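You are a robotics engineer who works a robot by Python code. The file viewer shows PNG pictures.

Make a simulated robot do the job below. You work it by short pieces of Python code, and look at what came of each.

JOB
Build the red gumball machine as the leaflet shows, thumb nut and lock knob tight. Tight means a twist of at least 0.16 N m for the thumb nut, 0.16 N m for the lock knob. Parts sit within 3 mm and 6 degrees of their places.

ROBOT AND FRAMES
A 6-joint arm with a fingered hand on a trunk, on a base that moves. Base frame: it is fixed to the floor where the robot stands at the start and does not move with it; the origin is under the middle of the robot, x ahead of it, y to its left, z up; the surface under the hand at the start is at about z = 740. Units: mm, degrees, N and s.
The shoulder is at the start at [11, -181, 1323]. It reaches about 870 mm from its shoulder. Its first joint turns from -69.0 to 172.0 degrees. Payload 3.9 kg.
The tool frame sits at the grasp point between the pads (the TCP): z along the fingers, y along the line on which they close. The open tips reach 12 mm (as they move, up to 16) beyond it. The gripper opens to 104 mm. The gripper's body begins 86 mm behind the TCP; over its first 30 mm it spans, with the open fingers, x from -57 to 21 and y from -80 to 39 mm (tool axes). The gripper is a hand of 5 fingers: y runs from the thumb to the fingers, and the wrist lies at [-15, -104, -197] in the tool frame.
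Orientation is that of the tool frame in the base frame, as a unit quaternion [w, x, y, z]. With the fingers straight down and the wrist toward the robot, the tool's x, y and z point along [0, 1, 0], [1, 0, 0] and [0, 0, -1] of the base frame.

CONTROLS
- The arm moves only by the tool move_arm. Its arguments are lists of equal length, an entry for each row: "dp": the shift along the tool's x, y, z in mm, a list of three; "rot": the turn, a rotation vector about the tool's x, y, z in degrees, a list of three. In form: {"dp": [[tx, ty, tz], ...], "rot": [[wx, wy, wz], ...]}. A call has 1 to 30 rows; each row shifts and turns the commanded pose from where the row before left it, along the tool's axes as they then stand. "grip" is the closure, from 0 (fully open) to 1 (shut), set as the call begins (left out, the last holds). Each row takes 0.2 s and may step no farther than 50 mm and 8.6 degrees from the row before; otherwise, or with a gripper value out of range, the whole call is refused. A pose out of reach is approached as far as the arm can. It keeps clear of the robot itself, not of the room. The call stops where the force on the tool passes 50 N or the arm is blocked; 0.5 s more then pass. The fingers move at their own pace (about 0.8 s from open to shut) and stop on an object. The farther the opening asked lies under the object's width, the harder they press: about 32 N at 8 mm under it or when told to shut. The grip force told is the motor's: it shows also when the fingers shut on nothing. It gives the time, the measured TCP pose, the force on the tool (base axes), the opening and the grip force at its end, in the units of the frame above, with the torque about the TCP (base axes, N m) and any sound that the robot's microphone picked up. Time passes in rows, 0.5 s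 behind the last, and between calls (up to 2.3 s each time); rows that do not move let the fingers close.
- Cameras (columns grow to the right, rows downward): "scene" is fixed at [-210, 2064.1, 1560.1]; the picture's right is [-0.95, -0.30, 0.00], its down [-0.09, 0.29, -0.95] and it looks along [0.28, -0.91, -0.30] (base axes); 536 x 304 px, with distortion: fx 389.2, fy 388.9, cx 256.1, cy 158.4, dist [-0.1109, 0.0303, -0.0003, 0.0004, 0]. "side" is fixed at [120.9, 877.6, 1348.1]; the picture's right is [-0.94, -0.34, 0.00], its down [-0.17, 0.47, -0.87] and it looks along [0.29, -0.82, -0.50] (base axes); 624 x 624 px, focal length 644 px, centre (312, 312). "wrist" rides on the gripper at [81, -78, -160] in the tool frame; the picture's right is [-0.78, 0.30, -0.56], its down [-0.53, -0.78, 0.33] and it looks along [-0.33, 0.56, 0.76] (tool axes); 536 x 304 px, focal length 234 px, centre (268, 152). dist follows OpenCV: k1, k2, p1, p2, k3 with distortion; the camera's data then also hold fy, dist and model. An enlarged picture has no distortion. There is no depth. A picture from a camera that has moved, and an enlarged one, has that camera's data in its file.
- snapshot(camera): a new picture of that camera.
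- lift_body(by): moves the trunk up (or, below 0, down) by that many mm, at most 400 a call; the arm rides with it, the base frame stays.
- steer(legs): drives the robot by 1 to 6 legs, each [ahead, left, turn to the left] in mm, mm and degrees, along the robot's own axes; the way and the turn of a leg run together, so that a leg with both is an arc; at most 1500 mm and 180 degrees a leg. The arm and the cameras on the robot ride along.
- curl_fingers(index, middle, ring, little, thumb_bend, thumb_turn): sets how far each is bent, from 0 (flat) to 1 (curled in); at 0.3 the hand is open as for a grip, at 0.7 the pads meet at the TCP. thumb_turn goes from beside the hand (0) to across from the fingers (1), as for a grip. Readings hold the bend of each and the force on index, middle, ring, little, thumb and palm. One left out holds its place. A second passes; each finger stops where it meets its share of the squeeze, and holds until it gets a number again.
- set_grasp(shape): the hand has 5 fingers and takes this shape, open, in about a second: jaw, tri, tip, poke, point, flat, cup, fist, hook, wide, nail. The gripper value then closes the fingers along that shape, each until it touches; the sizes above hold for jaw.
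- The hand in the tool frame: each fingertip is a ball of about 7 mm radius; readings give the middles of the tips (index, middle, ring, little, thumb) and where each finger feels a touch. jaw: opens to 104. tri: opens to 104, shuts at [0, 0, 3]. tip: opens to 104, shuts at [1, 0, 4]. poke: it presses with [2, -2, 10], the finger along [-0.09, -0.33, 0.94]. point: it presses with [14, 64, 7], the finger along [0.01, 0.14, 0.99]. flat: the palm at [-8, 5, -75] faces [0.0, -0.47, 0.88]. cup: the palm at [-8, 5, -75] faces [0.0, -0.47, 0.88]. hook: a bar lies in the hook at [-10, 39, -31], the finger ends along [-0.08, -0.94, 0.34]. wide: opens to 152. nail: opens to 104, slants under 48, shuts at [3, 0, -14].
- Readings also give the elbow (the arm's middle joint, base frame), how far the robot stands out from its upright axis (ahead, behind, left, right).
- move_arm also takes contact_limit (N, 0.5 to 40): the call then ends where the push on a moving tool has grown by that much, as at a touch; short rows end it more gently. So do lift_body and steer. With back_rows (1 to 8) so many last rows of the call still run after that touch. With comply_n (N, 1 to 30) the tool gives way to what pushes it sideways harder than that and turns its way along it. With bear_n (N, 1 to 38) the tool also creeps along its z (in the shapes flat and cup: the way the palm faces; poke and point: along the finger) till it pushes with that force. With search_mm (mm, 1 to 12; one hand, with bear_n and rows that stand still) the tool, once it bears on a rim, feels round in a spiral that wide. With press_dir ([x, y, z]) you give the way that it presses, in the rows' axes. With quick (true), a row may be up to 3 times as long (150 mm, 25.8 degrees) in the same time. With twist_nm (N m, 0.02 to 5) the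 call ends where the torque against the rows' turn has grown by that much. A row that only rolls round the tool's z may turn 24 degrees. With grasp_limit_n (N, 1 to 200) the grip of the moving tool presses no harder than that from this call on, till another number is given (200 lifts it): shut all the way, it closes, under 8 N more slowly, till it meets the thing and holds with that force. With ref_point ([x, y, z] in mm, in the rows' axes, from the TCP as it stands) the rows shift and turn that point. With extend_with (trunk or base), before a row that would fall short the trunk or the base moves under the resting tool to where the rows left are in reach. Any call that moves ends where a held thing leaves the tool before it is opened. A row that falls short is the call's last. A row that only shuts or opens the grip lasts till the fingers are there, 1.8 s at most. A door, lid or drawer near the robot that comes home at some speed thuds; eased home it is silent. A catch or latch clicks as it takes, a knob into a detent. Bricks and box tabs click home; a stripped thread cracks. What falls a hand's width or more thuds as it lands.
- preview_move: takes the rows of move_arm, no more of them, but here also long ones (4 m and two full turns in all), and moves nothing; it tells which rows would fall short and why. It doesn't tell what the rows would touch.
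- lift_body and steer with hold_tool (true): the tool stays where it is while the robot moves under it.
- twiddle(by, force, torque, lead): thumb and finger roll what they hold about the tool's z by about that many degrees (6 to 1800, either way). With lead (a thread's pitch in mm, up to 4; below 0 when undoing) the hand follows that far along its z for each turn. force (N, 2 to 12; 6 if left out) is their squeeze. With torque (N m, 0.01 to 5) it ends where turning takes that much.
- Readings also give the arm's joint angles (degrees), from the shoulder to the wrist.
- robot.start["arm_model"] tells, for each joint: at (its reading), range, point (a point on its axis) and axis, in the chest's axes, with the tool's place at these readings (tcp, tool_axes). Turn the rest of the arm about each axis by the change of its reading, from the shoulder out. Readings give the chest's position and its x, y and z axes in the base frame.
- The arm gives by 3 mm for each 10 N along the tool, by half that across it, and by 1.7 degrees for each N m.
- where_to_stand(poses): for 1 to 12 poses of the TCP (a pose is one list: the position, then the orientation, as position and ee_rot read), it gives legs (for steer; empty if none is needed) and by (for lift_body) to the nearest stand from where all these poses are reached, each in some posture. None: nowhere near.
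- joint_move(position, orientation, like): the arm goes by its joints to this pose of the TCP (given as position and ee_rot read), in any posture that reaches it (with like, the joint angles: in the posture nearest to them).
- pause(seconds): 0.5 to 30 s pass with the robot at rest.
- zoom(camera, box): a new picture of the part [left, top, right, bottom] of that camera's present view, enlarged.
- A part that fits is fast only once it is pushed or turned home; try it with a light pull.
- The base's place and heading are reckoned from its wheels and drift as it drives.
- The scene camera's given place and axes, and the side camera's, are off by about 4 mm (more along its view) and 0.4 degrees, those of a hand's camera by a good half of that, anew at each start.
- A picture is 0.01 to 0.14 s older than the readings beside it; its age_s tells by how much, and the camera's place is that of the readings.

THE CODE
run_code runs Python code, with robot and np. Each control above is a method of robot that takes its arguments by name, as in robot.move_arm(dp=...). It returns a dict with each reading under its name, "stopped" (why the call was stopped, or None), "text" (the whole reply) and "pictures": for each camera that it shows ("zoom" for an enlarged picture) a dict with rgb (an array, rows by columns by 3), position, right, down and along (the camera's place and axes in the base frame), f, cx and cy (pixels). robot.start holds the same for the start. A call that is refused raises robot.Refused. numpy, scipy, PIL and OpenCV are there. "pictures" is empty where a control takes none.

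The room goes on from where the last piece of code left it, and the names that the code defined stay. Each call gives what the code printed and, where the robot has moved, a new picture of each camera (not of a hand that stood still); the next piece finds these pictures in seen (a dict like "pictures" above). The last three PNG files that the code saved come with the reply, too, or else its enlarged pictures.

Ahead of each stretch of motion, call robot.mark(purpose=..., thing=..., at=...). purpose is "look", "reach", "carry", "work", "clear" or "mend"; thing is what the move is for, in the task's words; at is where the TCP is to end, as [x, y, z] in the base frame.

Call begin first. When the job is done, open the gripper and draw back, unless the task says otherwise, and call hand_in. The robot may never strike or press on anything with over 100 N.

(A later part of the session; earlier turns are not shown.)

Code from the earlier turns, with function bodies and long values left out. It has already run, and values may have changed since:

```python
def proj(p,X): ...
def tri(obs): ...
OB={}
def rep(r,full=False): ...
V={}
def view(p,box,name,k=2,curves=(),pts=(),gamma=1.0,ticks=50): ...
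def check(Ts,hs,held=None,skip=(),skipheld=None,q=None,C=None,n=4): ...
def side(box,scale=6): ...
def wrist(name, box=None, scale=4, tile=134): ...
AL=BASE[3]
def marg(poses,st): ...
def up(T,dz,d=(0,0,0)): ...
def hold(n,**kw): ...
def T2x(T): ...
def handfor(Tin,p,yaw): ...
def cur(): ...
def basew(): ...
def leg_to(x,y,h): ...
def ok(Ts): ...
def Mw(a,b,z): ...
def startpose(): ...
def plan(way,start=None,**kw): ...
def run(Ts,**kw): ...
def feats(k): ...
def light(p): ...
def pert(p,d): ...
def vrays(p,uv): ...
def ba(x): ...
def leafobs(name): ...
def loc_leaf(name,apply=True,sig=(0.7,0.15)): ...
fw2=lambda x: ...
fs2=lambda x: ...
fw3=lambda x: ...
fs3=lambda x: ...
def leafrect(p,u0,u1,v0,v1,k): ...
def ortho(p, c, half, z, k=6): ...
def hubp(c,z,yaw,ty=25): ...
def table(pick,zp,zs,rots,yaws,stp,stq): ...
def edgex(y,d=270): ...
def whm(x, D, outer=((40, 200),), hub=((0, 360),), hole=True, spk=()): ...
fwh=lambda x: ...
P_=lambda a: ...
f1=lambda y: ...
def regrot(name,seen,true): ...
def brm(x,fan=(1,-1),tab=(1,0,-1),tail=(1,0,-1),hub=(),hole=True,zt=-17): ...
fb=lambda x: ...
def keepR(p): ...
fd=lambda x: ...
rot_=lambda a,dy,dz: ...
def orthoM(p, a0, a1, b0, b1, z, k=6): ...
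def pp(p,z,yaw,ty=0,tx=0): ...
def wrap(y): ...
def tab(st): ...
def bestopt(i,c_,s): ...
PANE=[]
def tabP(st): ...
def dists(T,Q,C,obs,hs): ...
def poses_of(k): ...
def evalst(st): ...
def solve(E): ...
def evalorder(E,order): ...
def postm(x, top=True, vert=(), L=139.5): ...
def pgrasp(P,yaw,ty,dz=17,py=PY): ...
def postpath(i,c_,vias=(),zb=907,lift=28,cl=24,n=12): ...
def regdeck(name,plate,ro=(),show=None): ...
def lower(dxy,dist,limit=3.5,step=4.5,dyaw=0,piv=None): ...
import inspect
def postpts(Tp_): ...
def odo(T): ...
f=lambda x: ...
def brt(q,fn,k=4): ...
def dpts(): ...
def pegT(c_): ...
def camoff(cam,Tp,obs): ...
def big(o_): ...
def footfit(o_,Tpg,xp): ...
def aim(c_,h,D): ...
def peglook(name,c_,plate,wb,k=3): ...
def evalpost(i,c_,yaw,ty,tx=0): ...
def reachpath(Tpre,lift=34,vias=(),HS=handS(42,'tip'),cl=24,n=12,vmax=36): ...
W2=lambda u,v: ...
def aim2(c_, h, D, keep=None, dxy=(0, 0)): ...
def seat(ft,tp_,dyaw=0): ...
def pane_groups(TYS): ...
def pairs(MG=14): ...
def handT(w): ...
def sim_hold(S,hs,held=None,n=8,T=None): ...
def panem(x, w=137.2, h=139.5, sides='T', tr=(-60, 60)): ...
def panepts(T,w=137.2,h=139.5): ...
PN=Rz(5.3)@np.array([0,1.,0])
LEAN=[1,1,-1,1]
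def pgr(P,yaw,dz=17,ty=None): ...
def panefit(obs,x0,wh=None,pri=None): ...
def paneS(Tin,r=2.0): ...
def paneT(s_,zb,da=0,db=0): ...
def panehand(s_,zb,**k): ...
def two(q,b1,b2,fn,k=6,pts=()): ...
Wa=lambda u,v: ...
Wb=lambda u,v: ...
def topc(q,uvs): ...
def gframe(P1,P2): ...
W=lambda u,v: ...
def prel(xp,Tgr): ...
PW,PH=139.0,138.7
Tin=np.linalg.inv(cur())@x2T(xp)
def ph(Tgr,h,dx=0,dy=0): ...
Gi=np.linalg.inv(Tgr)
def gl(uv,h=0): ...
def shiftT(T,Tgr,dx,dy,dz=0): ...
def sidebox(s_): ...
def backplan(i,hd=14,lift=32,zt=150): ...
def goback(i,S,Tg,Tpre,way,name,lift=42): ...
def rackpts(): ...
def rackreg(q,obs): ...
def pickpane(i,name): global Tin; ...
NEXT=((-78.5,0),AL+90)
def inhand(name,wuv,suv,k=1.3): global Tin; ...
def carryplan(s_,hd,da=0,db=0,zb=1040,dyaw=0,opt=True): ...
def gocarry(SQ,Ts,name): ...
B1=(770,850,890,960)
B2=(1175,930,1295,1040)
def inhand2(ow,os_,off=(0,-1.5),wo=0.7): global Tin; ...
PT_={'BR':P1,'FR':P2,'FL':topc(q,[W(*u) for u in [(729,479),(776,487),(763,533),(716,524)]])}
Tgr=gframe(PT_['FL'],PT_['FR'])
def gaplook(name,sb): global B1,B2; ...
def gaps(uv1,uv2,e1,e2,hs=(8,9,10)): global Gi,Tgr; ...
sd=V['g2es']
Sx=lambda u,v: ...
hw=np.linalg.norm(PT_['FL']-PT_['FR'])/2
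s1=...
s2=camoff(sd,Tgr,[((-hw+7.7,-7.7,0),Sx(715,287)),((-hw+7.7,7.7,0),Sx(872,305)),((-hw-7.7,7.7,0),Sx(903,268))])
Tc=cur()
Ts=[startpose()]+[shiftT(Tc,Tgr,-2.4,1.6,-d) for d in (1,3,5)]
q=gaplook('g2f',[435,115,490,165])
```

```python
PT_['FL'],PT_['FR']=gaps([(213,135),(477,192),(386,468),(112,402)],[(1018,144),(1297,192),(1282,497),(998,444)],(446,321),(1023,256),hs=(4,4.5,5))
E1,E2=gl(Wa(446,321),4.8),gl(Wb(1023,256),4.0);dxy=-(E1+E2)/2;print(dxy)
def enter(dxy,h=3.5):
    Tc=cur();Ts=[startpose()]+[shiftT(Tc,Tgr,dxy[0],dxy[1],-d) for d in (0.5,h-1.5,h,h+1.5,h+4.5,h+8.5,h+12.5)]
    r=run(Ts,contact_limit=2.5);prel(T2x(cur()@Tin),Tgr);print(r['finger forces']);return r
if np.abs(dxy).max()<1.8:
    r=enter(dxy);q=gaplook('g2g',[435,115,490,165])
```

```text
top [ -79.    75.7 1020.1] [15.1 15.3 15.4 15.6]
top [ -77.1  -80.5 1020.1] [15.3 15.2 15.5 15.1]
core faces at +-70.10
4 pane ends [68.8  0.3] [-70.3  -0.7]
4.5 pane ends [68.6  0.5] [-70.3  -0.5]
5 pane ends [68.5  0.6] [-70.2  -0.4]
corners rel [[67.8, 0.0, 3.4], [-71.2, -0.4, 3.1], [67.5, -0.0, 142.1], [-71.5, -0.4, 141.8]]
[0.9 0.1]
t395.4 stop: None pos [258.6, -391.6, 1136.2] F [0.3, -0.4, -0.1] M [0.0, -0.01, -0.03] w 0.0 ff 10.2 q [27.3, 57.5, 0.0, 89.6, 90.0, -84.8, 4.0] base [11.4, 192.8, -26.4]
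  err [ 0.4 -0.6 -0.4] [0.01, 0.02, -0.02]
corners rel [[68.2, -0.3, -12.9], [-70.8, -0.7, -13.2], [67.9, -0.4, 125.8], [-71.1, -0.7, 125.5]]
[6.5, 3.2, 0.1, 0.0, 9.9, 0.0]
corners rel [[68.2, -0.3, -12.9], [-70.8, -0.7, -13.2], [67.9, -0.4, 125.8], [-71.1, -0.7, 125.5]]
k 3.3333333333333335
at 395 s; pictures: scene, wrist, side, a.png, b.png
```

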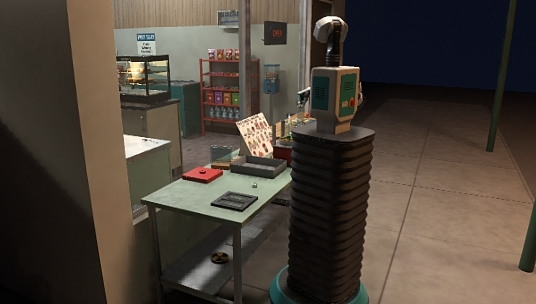

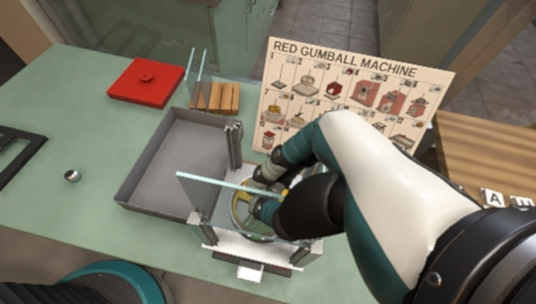

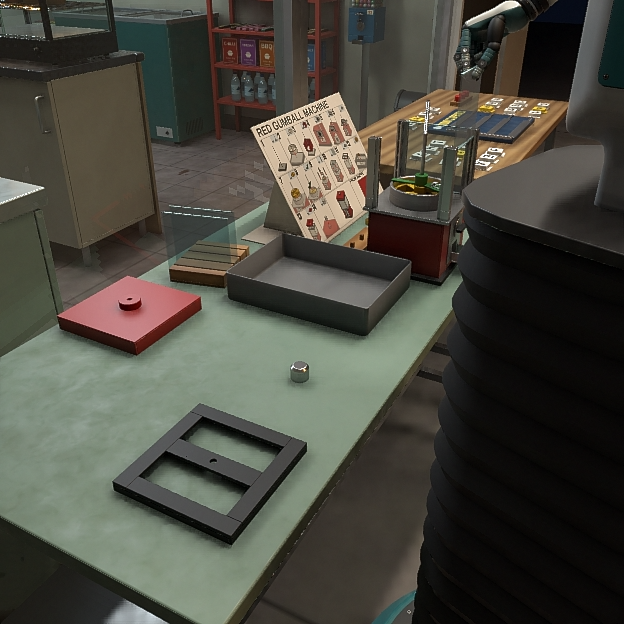

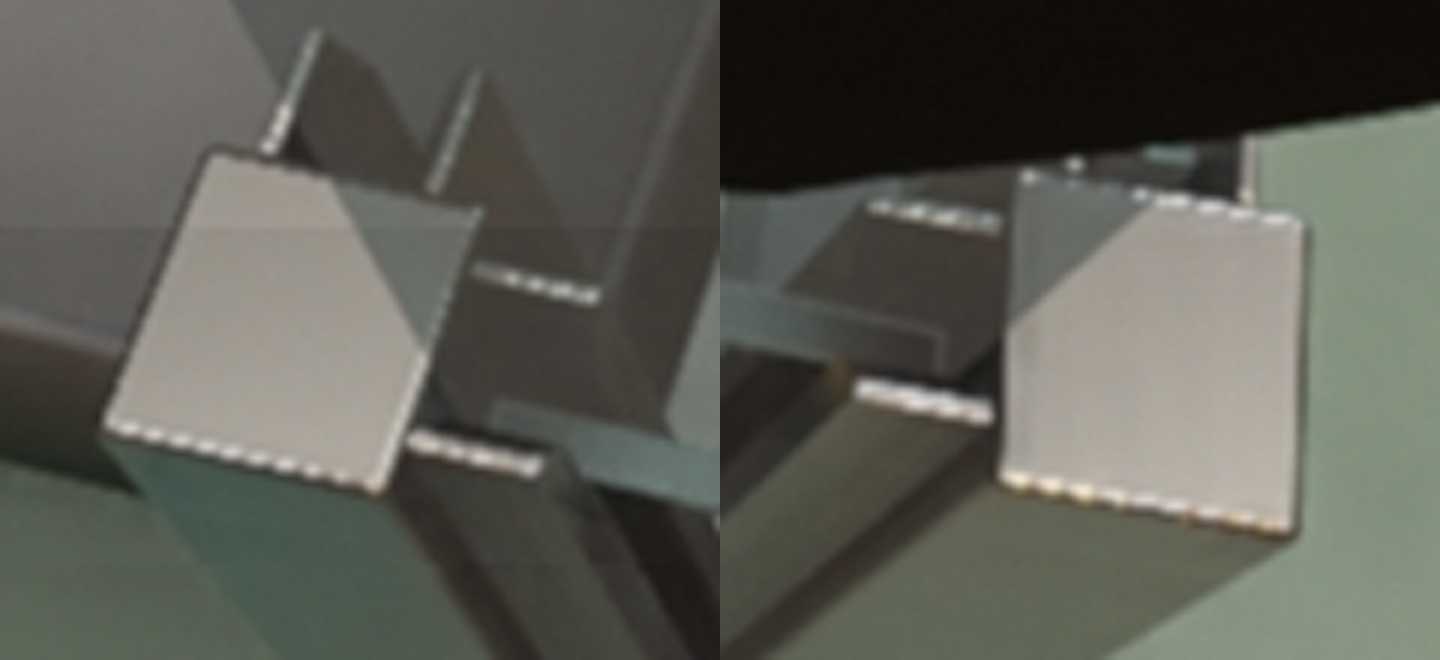

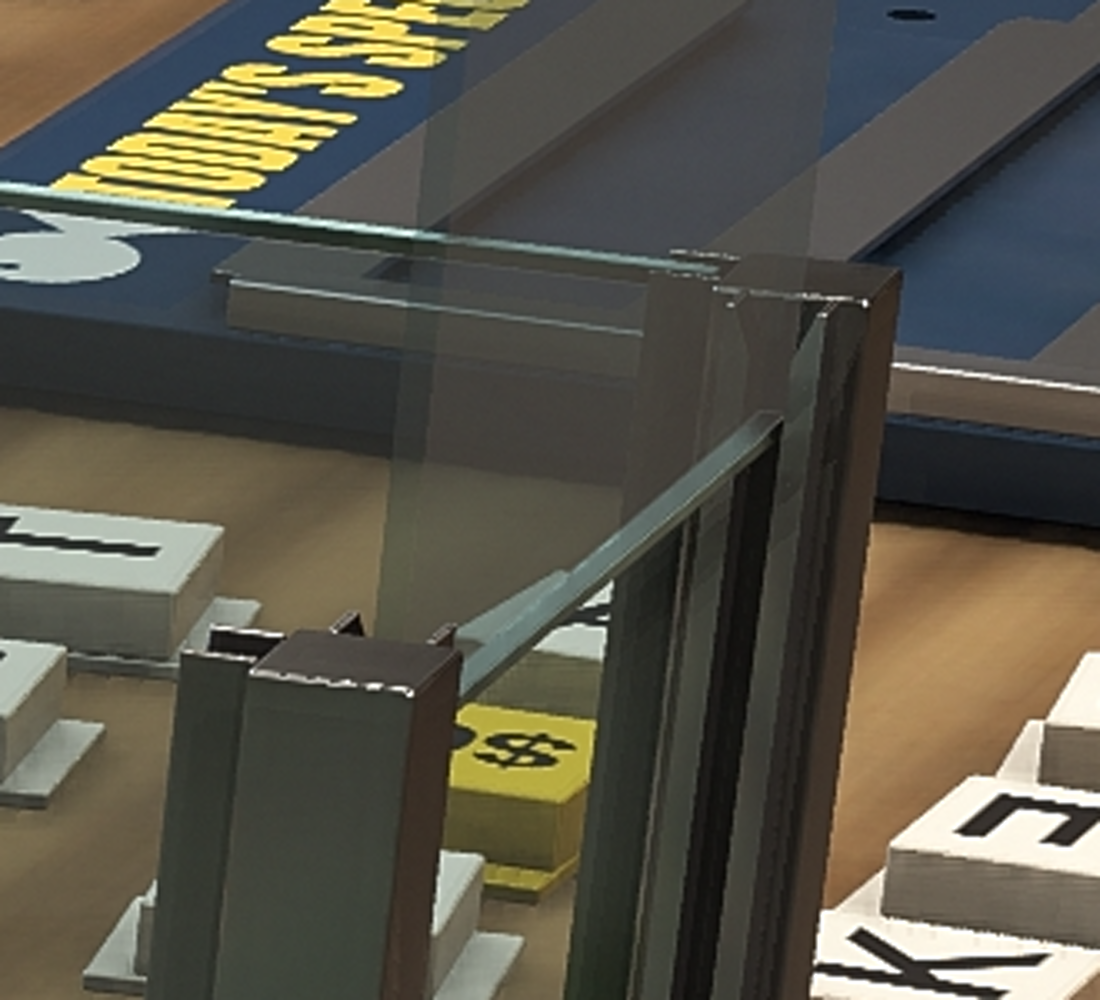

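```python
def slide(name,dx=0.6,dy=0,sb=[385,105,490,225]):
    Tc=cur();hb=(Gi@Tc@Tin@np.r_[0,0,-PH,1])[2];tot=139.5+hb;print(tot)
    ds=np.r_[np.linspace(0,tot-10,11)[1:],tot-7,tot-4.5,tot-2,tot+0.5]
    Ts=[startpose()]+[shiftT(Tc,Tgr,dx,dy,-d) for d in ds]
    if ok(Ts): r=run(Ts,contact_limit=3.5)
    prel(T2x(cur()@Tin),Tgr);print(r['finger forces'],r['touch'])
    q=wrist(name);view(q,(500,500,1500,1150),'a.png',k=1.4)
    V[name+'s']=side(sb,scale=6);view(V[name+'s'],(0,0,V[name+'s']['rgb'].shape[1],V[name+'s']['rgb'].shape[0]),'b.png',k=1.6);return q
q=slide('g2h')
```

```text
126.42777881104563
t401.7 stop: stopped in row 14: the force on the tool changed by as much as was asked; the commanded pose now lies on the row's line, as far along as the tool got pos [255.6, -390.6, 1011.1] F [-0.6, 0.2, 1.0] M [-0.07, 0.02, -0.01] w 0.0 ff 10.7 q [19.8, 49.3, 0.0, 81.3, 84.0, -77.5, -8.6] base [11.4, 192.8, -26.4]
  err [-1.9  0.9  1.5] [-0.13, -0.04, 0.01]
corners rel [[69.2, 1.6, -138.5], [-69.8, 1.2, -138.6], [69.2, 1.6, 0.2], [-69.8, 1.3, 0.1]]
[5.6, 4.0, 0.0, 0.5, 9.8, 0.1] [[8.3, 0.4, 4.2], [-9.1, 1.4, 3.1], None, [-47.5, 8.9, -39.7], [0.9, -2.5, 3.0]]
at 402 s; pictures: scene, wrist, side, a.png, b.png
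```

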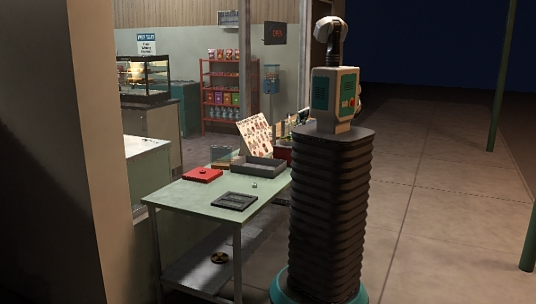

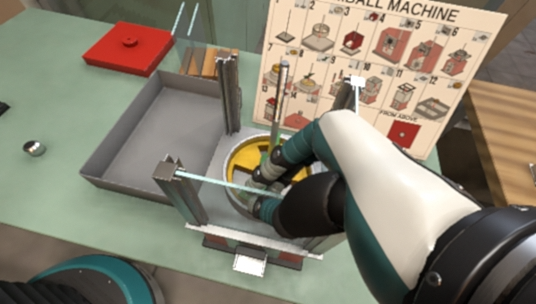

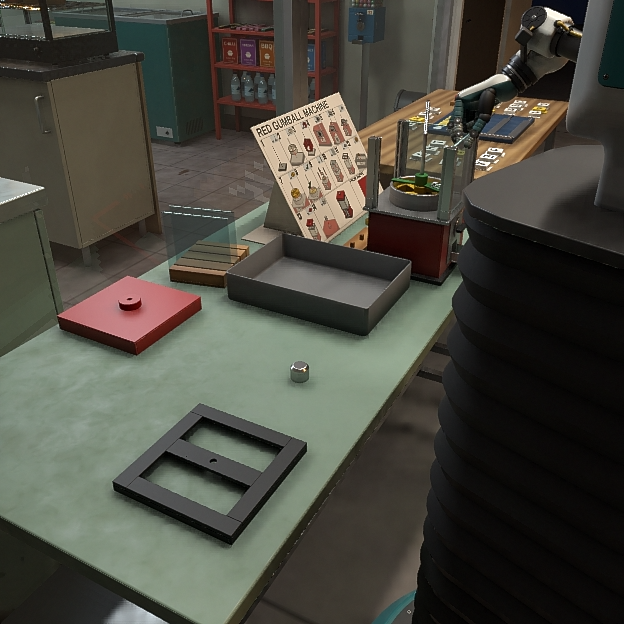

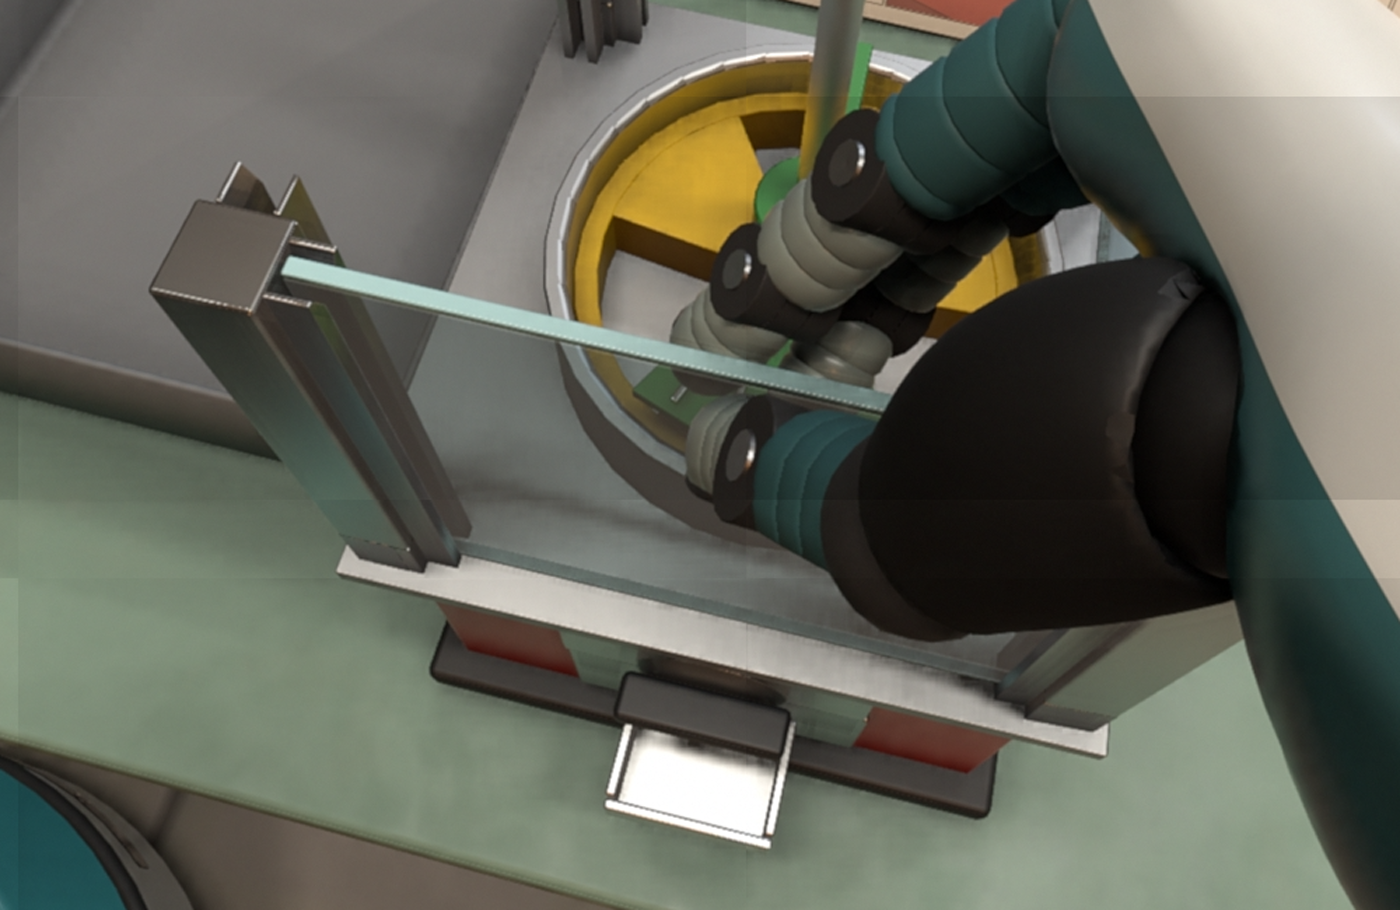

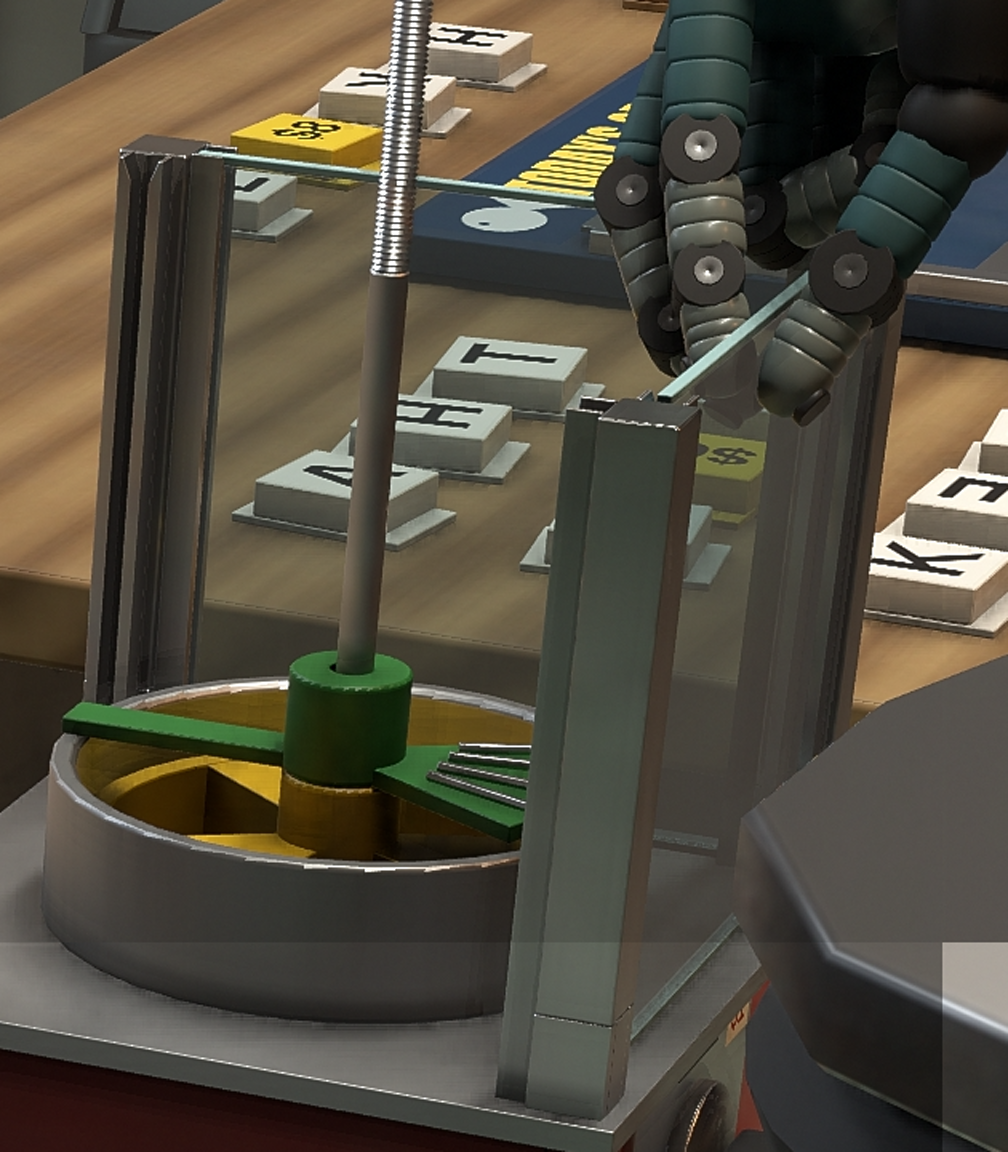

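```python
sidebox('F')
S,Tg,Tpre,Ta,way=backplan(1,hd=14,lift=42)
```

```text
rows 17 ikerr 0.0 margin 37 maxstep 8 min|q6| 66 qend [ 39.  22.  63. -20. -73. 101.] [(-9.7, 'h:gF', 0), (-9.7, 'h:pFR', 0), (-3.8, 'h:gR', 0), (35.0, 'h:rod', 2), (48.7, 'a:rod', 17)]
[37. 37. 39. 43. 46. 48. 49. 49. 49. 49. 48. 47. 46. 45. 44. 43. 42. 42.] [[-79.0, -5.0, 1011.0], [-78.0, -6.0, 1028.0], [-71.0, -14.0, 1053.0], [-62.0, -25.0, 1058.0], [-53.0, -36.0, 1060.0], [-45.0, -48.0, 1062.0], [-37.0, -59.0, 1062.0], [-30.0, -71.0, 1062.0], [-25.0, -82.0, 1062.0], [-20.0, -94.0, 1061.0], [-15.0, -105.0, 1060.0], [-11.0, -116.0, 1059.0], [-8.0, -127.0, 1058.0], [-5.0, -137.0, 1057.0], [-2.0, -147.0, 1056.0], [-0.0, -156.0, 1055.0], [2.0, -165.0, 1055.0], [3.0, -170.0, 1054.0]]
steer [ 0.   0.  39.9] clear (24.0, 'h:gR', 0.28) edge 278
at 402 s; pictures: none, as the robot has not moved
```

```python
q=goback(1,S,Tg,Tpre,way,'g1a')
view(q,(500,700,1400,1216),'b.png',k=1.2,pts=rackpts())
if q is not None and np.abs(cur()[:2,3]-Tpre[:2,3]).max()<25:
    r=rep(robot.lift_body(by=-150));print(cur()[:3,3]-Tpre[:3,3])
    q=wrist('g1b');view(q,(300,400,1500,1216),'a.png',k=1.2,pts=rackpts())
```

```text
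t402.4 stop: None pos [257.3, -391.7, 1014.9] F [0.0, 0.3, 0.6] M [-0.02, -0.03, -0.01] w 4.7 ff 0.1 q [19.9, 49.6, 0.0, 81.4, 84.4, -77.6, -8.4] base [11.4, 192.8, -26.4]
  err [ 1.2 -1.6  0.1] [0.06, 0.07, -0.03]
[0.0, 0.0, 0.0, 0.0, 0.0, 0.0]
Traceback (most recent call last):
  File "code291", line 2, in <module>
    view(q,(500,700,1400,1216),'b.png',k=1.2,pts=rackpts())
    ~~~~^^^^^^^^^^^^^^^^^^^^^^^^^^^^^^^^^^^^^^^^^^^^^^^^^^^
  File "code27", line 6, in view
    im=crop(p,l,t,r,b,None,k,gamma).copy()
       ~~~~^^^^^^^^^^^^^^^^^^^^^^^^
  File "code26", line 9, in crop
    im=p['rgb'][t:b,l:r]
       ~^^^^^^^
TypeError: 'NoneType' object is not subscriptable
at 403 s; pictures: scene, wrist, side
```

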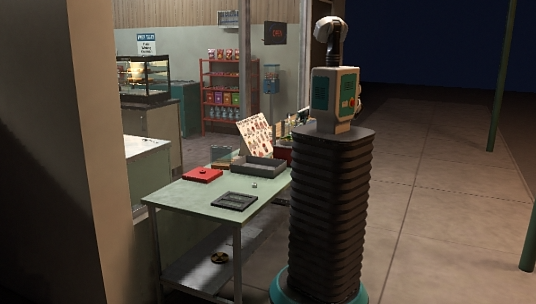

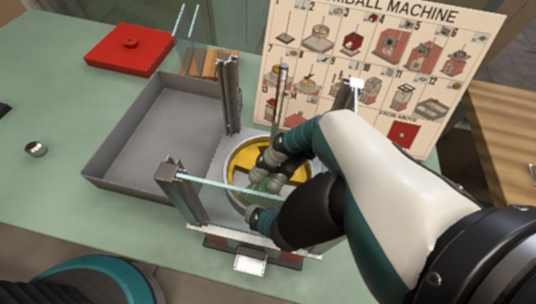

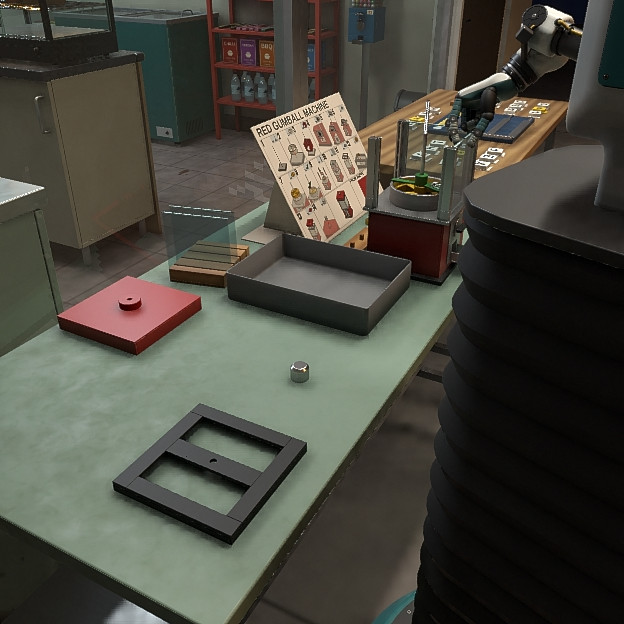

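```python
def goback(i,S,Tg,Tpre,way,name,lift=42,release=True):
    Tc=cur()
    if release:
        robot.mark(purpose='clear',thing='pane',at=odo(up(cur(),lift)))
        r=run([startpose(),up(Tc,2),up(Tc,5)],grip=0.8);print(r['finger forces'])
        if max(r['finger forces'])>2.5: return None
    Ts=plan([up(Tc,lift)]+way[1:],vmax=34,wmax=7.5);check(Ts[2:],handT(22))
    robot.mark(purpose='reach',thing='pane',at=odo(Tg))
    if not ok(Ts): return None
    r=run(Ts)
    if r['stopped']: return None
    r=rep(robot.steer(legs=[leg_to(*S)]));print(basew(),cur()[:3,3]-up(Tpre,150)[:3,3])
    if r['stopped'] or np.abs(cur()[:2,3]-Tpre[:2,3]).max()>25: return None
    r=rep(robot.lift_body(by=-150));print(cur()[:3,3]-Tpre[:3,3])
    q=wrist(name);view(q,(300,400,1500,1216),'a.png',k=1.2,pts=rackpts());return q
q=goback(1,S,Tg,Tpre,way,'g1b',lift=38,release=False)
```

```text
rows 15 ikerr 0.0 margin 40 maxstep 8 min|q6| 65 qend [ 39.  22.  63. -20. -73. 101.] [(23.3, 'h:gR', 0), (23.3, 'h:pFR', 0), (25.0, 'h:gF', 0), (35.7, 'h:rod', 0)]
t406.5 stop: None pos [314.0, -565.6, 1054.4] F [0.1, 0.6, -0.6] M [0.01, -0.01, -0.01] w 22.6 ff 0.2 q [38.8, 22.2, 0.0, 62.9, -20.6, -73.3, 101.2] base [11.4, 192.8, -26.4]
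  err [ 0.9 -1.2 -0.4] [-0.24, -0.14, -0.11]
t408.9 stop: None pos [731.7, -186.0, 1054.9] F [0.4, 0.7, 0.7] M [0.01, 0.01, -0.02] w 22.6 ff 0.0 q [38.7, 22.3, 0.0, 63.0, -20.6, -73.3, 101.1] base [11.3, 190.2, 14.3]
[  7.8 188.6  14.8] [ 2.2  8.3 -0.2]
t411.4 stop: None pos [730.4, -186.7, 906.0] F [0.1, 0.4, 0.7] M [0.01, -0.02, 0.03] w 22.6 ff 0.0 q [38.8, 23.8, 0.0, 69.4, -18.5, -76.4, 100.6] base [11.3, 190.1, 14.2]
[1.1 7.9 0.9]
at 411 s; pictures: scene, wrist, side, a.png
```

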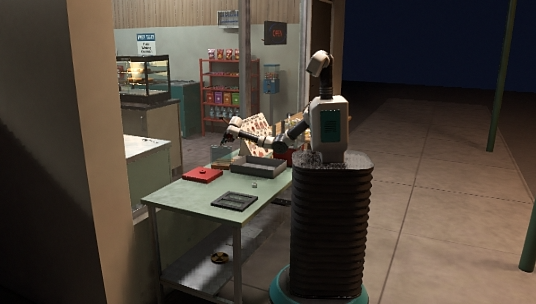

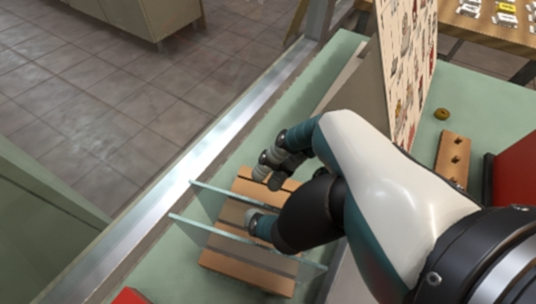

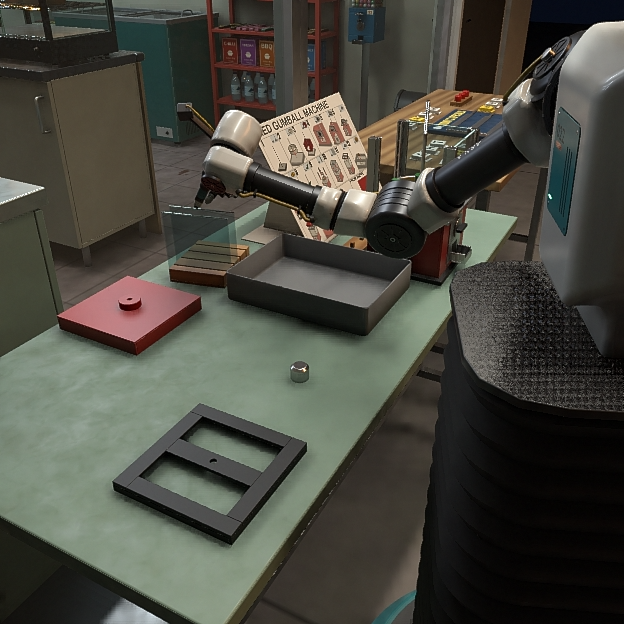

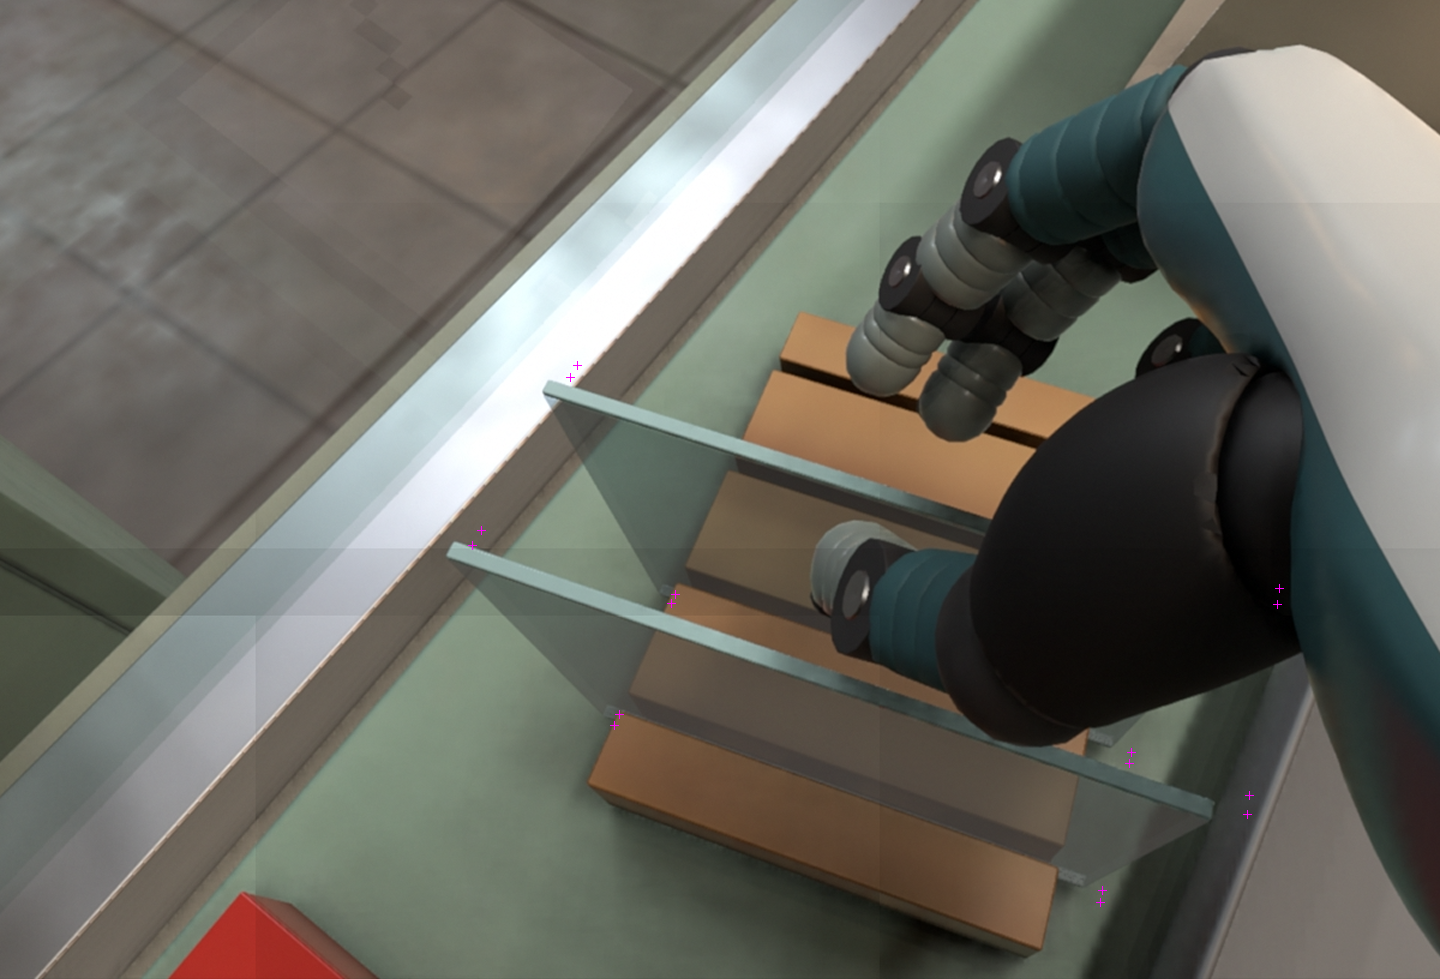

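```python
rackreg(q,[(1,(547,388),1),(0,(450,550),1),(0,(1213,810),-1)])
def pickpane(i,name,sb=[135,70,255,220]):
    global Tin
    Tg=pgr(PANE[i][0]-PN*1.8*LEAN[i],5.3-90-3,dz=13.3)
    Tc=cur();T1=Tg.copy();T1[2,3]=Tc[2,3]-7
    r=run(plan([T1,Tg],vmax=9,blend=0.6) if False else [startpose(),T1]+[up(Tg,d) for d in (14,8,3,0)],contact_limit=3);print(r['finger forces'],cur()[:3,3]-Tg[:3,3])
    if cur()[2,3]-Tg[2,3]>3: return
    r=hold(3,grip=1,grasp_limit_n=10);print(r['finger forces'],r['fingertips'])
    if r['finger forces'][4]<4 or min(r['finger forces'][:2])<1: return
    OB.pop('pane%d'%i)
    robot.mark(purpose='carry',thing='pane',at=odo(handfor(Tin,Mw(*NEXT[0],1020),NEXT[1])))
    r=rep(robot.lift_body(by=150));print(r['finger forces'],r['trunk travel left (down, up)'])
    q=wrist(name);view(q,(300,400,1500,1216),'a.png',k=1.2,pts=panepts(cur()@Tin,PW,PH))
    V[name+'s']=side(sb,scale=6);view(V[name+'s'],(0,0,720,900),'b.png',k=1.3,pts=panepts(cur()@Tin,PW,PH));return q
NEXT=((78.5,0),AL+90)
q=pickpane(1,'g1c')
```

```text
[[2.7, 5.2, -0.0], [2.9, 3.9, 0.0], [5.1, 3.0, 0.0]]
t413.0 stop: None pos [732.9, -190.7, 875.4] F [-0.1, -0.3, 2.5] M [-0.02, 0.09, 0.02] w 22.6 ff 0.0 q [39.6, 22.1, 0.0, 62.8, -22.3, -73.4, 106.0] base [11.3, 190.1, 14.2]
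  err [ 0.1  0.1 -0.8] [0.03, -0.1, 0.05]
[0.0, 0.0, 0.7, 1.9, 0.0, 0.0] [ 0.1  0.1 -0.8]
t415.0 stop: None pos [732.9, -189.0, 874.6] F [0.1, 1.2, 2.4] M [0.01, 0.02, 0.06] w 0.1 ff 9.5 q [39.6, 22.1, 0.0, 62.7, -22.2, -73.4, 105.8] base [11.3, 190.1, 14.2]
[3.6, 5.1, 0.0, 2.6, 9.8, 0.0] [[8.8, 6.4, 3.7], [-7.6, 7.1, 3.3], [-24.6, -7.7, -60.4], [-36.0, -7.9, -66.1], [0.5, -5.9, 2.4]]
t417.4 stop: None pos [732.0, -190.4, 1022.7] F [0.3, 0.0, -0.3] M [-0.02, 0.02, 0.01] w 0.2 ff 9.9 q [39.6, 20.8, 0.0, 56.0, -24.3, -70.2, 106.9] base [11.3, 190.1, 14.2]
[4.3, 4.5, 0.0, 0.0, 8.9, 0.0] [-454.0, 3.0]
at 417 s; pictures: scene, wrist, side, a.png, b.png
```

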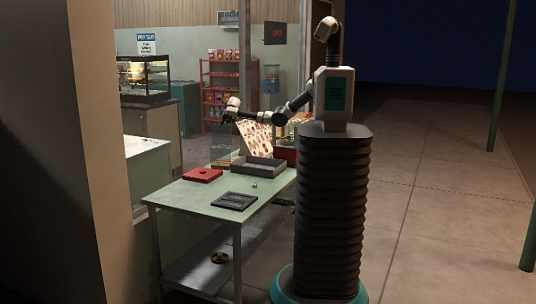

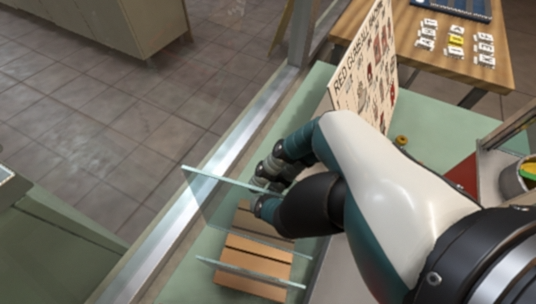

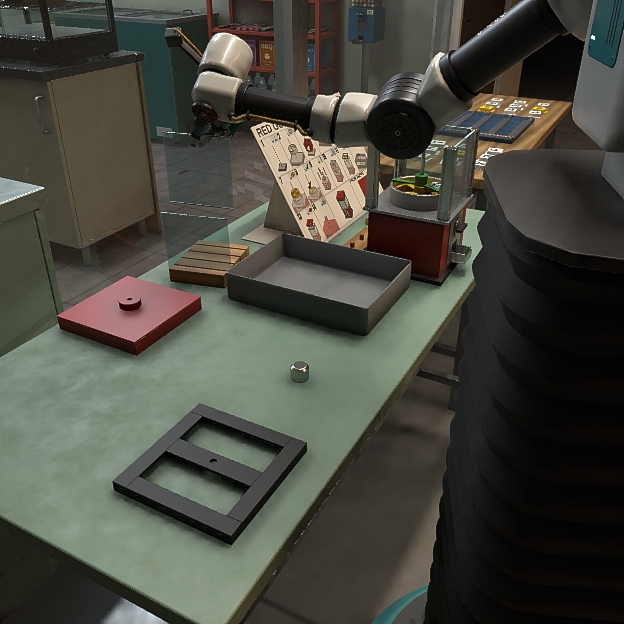

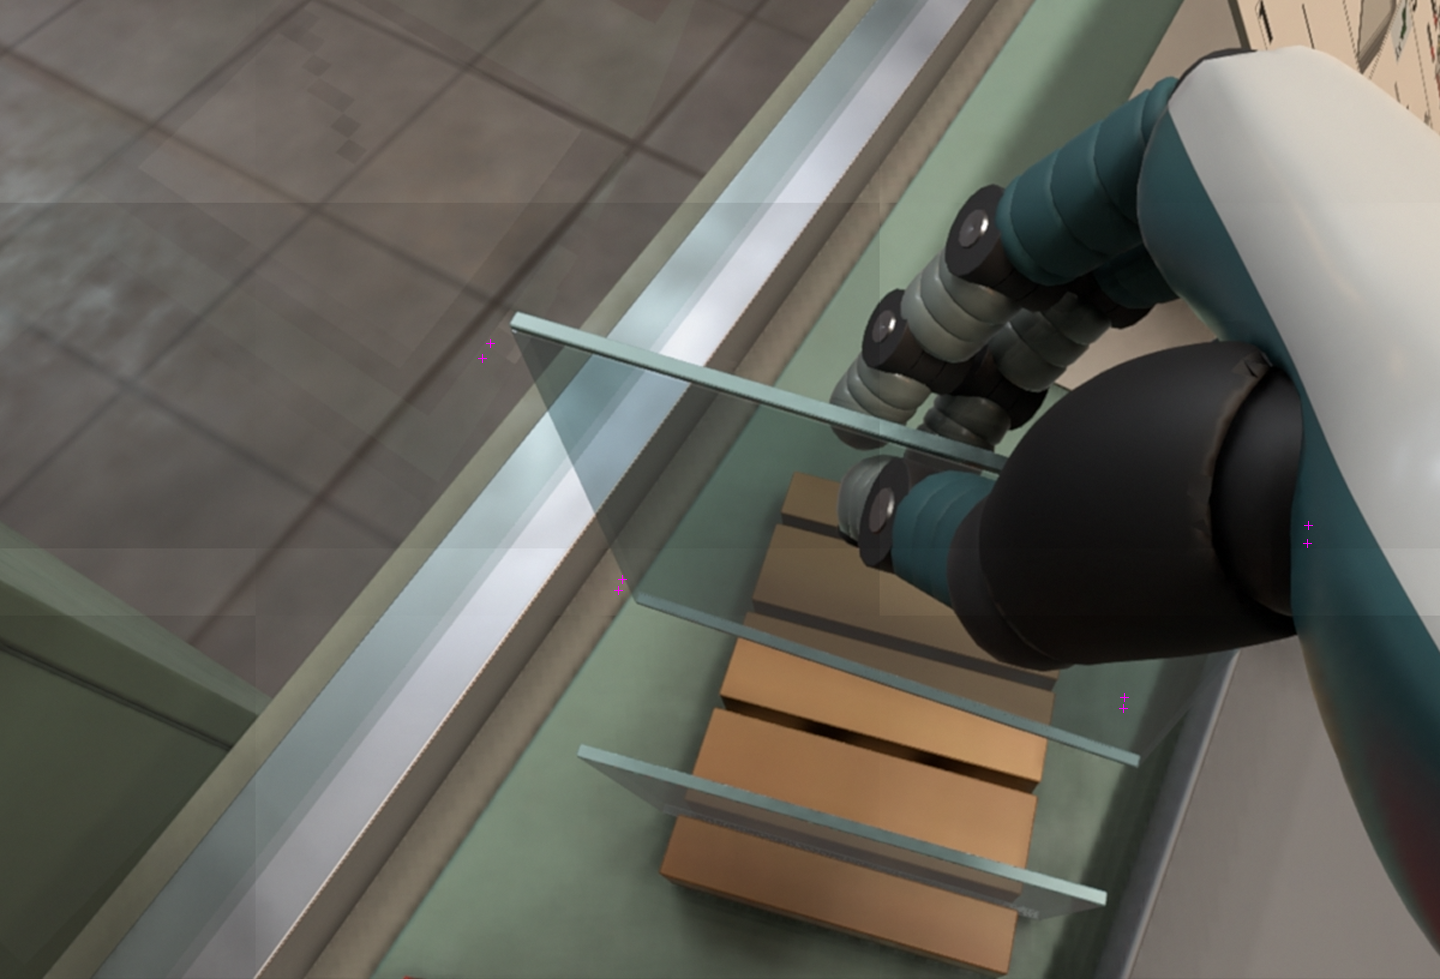

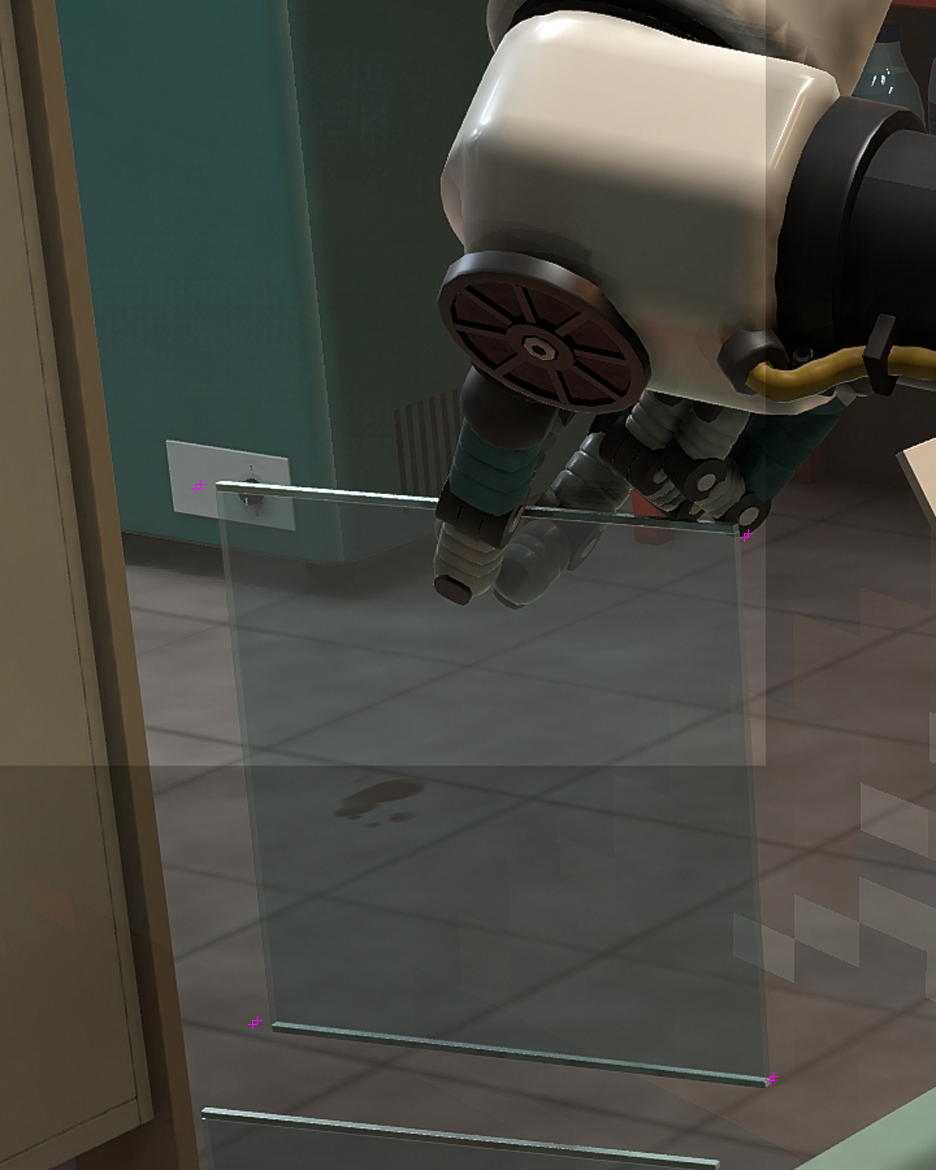

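```python
inhand('g1c',[(513,320),(637,597),(1138,761)],[(217,485),(739,528),(273,1029),(769,1084)])
b0=basew();print(b0,[(h,round(m)) for h,m in zip(range(-28,0,3),marg([panehand('B',z) for z in (1036,950,882)],[(b0[0],b0[1],h) for h in range(-28,0,3)]))])
SQ,Ts=carryplan('B',-11,da=5,db=10)
```

```text
[730.39, -190.65, 1032.02, 2.41, 1.68, 0.38, 0.38, -3.18] [0.4, 0.4, -0.0, -1.1, -0.5, 0.3, -1.2, -1.1, 0.3, -1.6, -0.5, 1.0, 1.3, 1.8, 0.1, -0.6] was [ 730.4 -189.1 1031.9    7.8   -1.9   -2. ]
[  4.3 184.5  14.7] [(-28, -99), (-25, -99), (-22, -99), (-19, -99), (-16, 4), (-13, 19), (-10, 25), (-7, 23), (-4, 14), (-1, 3)]
[ 631.7 -162.4 1169.2] [ 631.3 -160.4 1178.7  108.5    0.     0. ]
[ 40.9  21.5   0.   58.5 -23.1 -73.3 104.5] [ 45.2  53.8   0.   66.2  82.  -89.2  -3.7]
rows 16 ikerr 0.0 margin 26 maxstep 9 min|q6| 65 qend [ 45.  54.  66.  82. -89.  -4.] [(24.1, 'p:pane0', 0), (62.7, 'p:window', 0), (94.9, 'p:tray', 0), (119.4, 'h:window', 0), (120.2, 'a:pFL', 8)]
[44. 44. 43. 44. 46. 47. 48. 49. 50. 50. 49. 47. 44. 40. 35. 29. 26.] [[728.0, -190.0, 1023.0], [727.0, -189.0, 1056.0], [723.0, -186.0, 1074.0], [716.0, -183.0, 1091.0], [707.0, -179.0, 1108.0], [693.0, -174.0, 1126.0], [675.0, -169.0, 1142.0], [651.0, -165.0, 1158.0], [632.0, -162.0, 1169.0]]
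steer [  0.    0.  -25.7] clear (18.0, 'p:pBL', 1.0) edge 281
rows 5 ikerr 0.0 margin 25 maxstep 8 min|q6| 80 qend [ 43.  46.  44.  79. -80. -27.] [(-6.3, 'h:pBR', 5), (5.9, 'h:gR', 5), (7.4, 'p:wallB', 5), (8.7, 'p:wallR', 5), (8.8, 'p:wallL', 5), (9.7, 'p:gR', 3)]
[25. 25. 28. 32. 34. 35.]
at 417 s; pictures: none, as the robot has not moved
```

```python
SQ,Ts=carryplan('B',-10,da=5,db=10)
q=gocarry(SQ,Ts,'g1d')
```

```text
[ 625.6 -173.3 1169.2] [ 625.2 -171.3 1178.7  107.5    0.     0. ]
[ 40.9  21.5   0.   58.5 -23.1 -73.3 104.5] [ 43.   56.    0.   67.3  84.3 -87.9  -3.2]
rows 16 ikerr 0.0 margin 27 maxstep 9 min|q6| 65 qend [ 43.  56.  67.  84. -88.  -3.] [(24.1, 'p:pane0', 0), (62.7, 'p:window', 0), (94.9, 'p:tray', 0), (118.3, 'a:pFL', 8), (119.4, 'h:window', 0)]
[44. 44. 43. 44. 46. 47. 48. 49. 50. 50. 50. 48. 45. 41. 36. 30. 27.] [[728.0, -190.0, 1023.0], [726.0, -190.0, 1056.0], [722.0, -189.0, 1073.0], [715.0, -187.0, 1090.0], [705.0, -184.0, 1108.0], [691.0, -181.0, 1125.0], [671.0, -178.0, 1142.0], [646.0, -175.0, 1158.0], [626.0, -173.0, 1169.0]]
steer [  0.    0.  -24.7] clear (18.0, 'p:pBL', 1.0) edge 281
rows 5 ikerr 0.0 margin 26 maxstep 8 min|q6| 79 qend [ 41.  48.  45.  81. -79. -26.] [(-6.3, 'h:pBR', 5), (5.9, 'h:gR', 5), (7.4, 'p:wallB', 5), (8.7, 'p:wallR', 5), (8.8, 'p:wallL', 5), (9.7, 'p:gR', 3)]
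[26. 26. 29. 33. 35. 36.]
t421.1 stop: None pos [629.9, -172.5, 1172.3] F [0.5, 0.2, -0.5] M [0.01, 0.0, 0.01] w 0.2 ff 10.0 q [42.2, 56.6, 0.0, 68.6, 85.1, -87.5, -2.5] base [11.3, 190.1, 14.2]
  err [-0.5  0.3  2.8] [0.04, -0.06, 0.12]
[4.2, 4.6, 0.0, 0.1, 8.9, 0.1]
t422.9 stop: None pos [422.4, -398.3, 1171.1] F [-0.6, 0.4, 0.3] M [0.0, 0.03, 0.03] w 0.4 ff 10.6 q [42.1, 56.6, 0.0, 68.6, 85.1, -87.4, -2.4] base [6.2, 187.2, -10.9]
[ -0.8 181.6 -10.4] [4.0, 4.9, 0.0, 0.1, 9.1, 0.1]
at 423 s; pictures: scene, wrist, side, a.png
```

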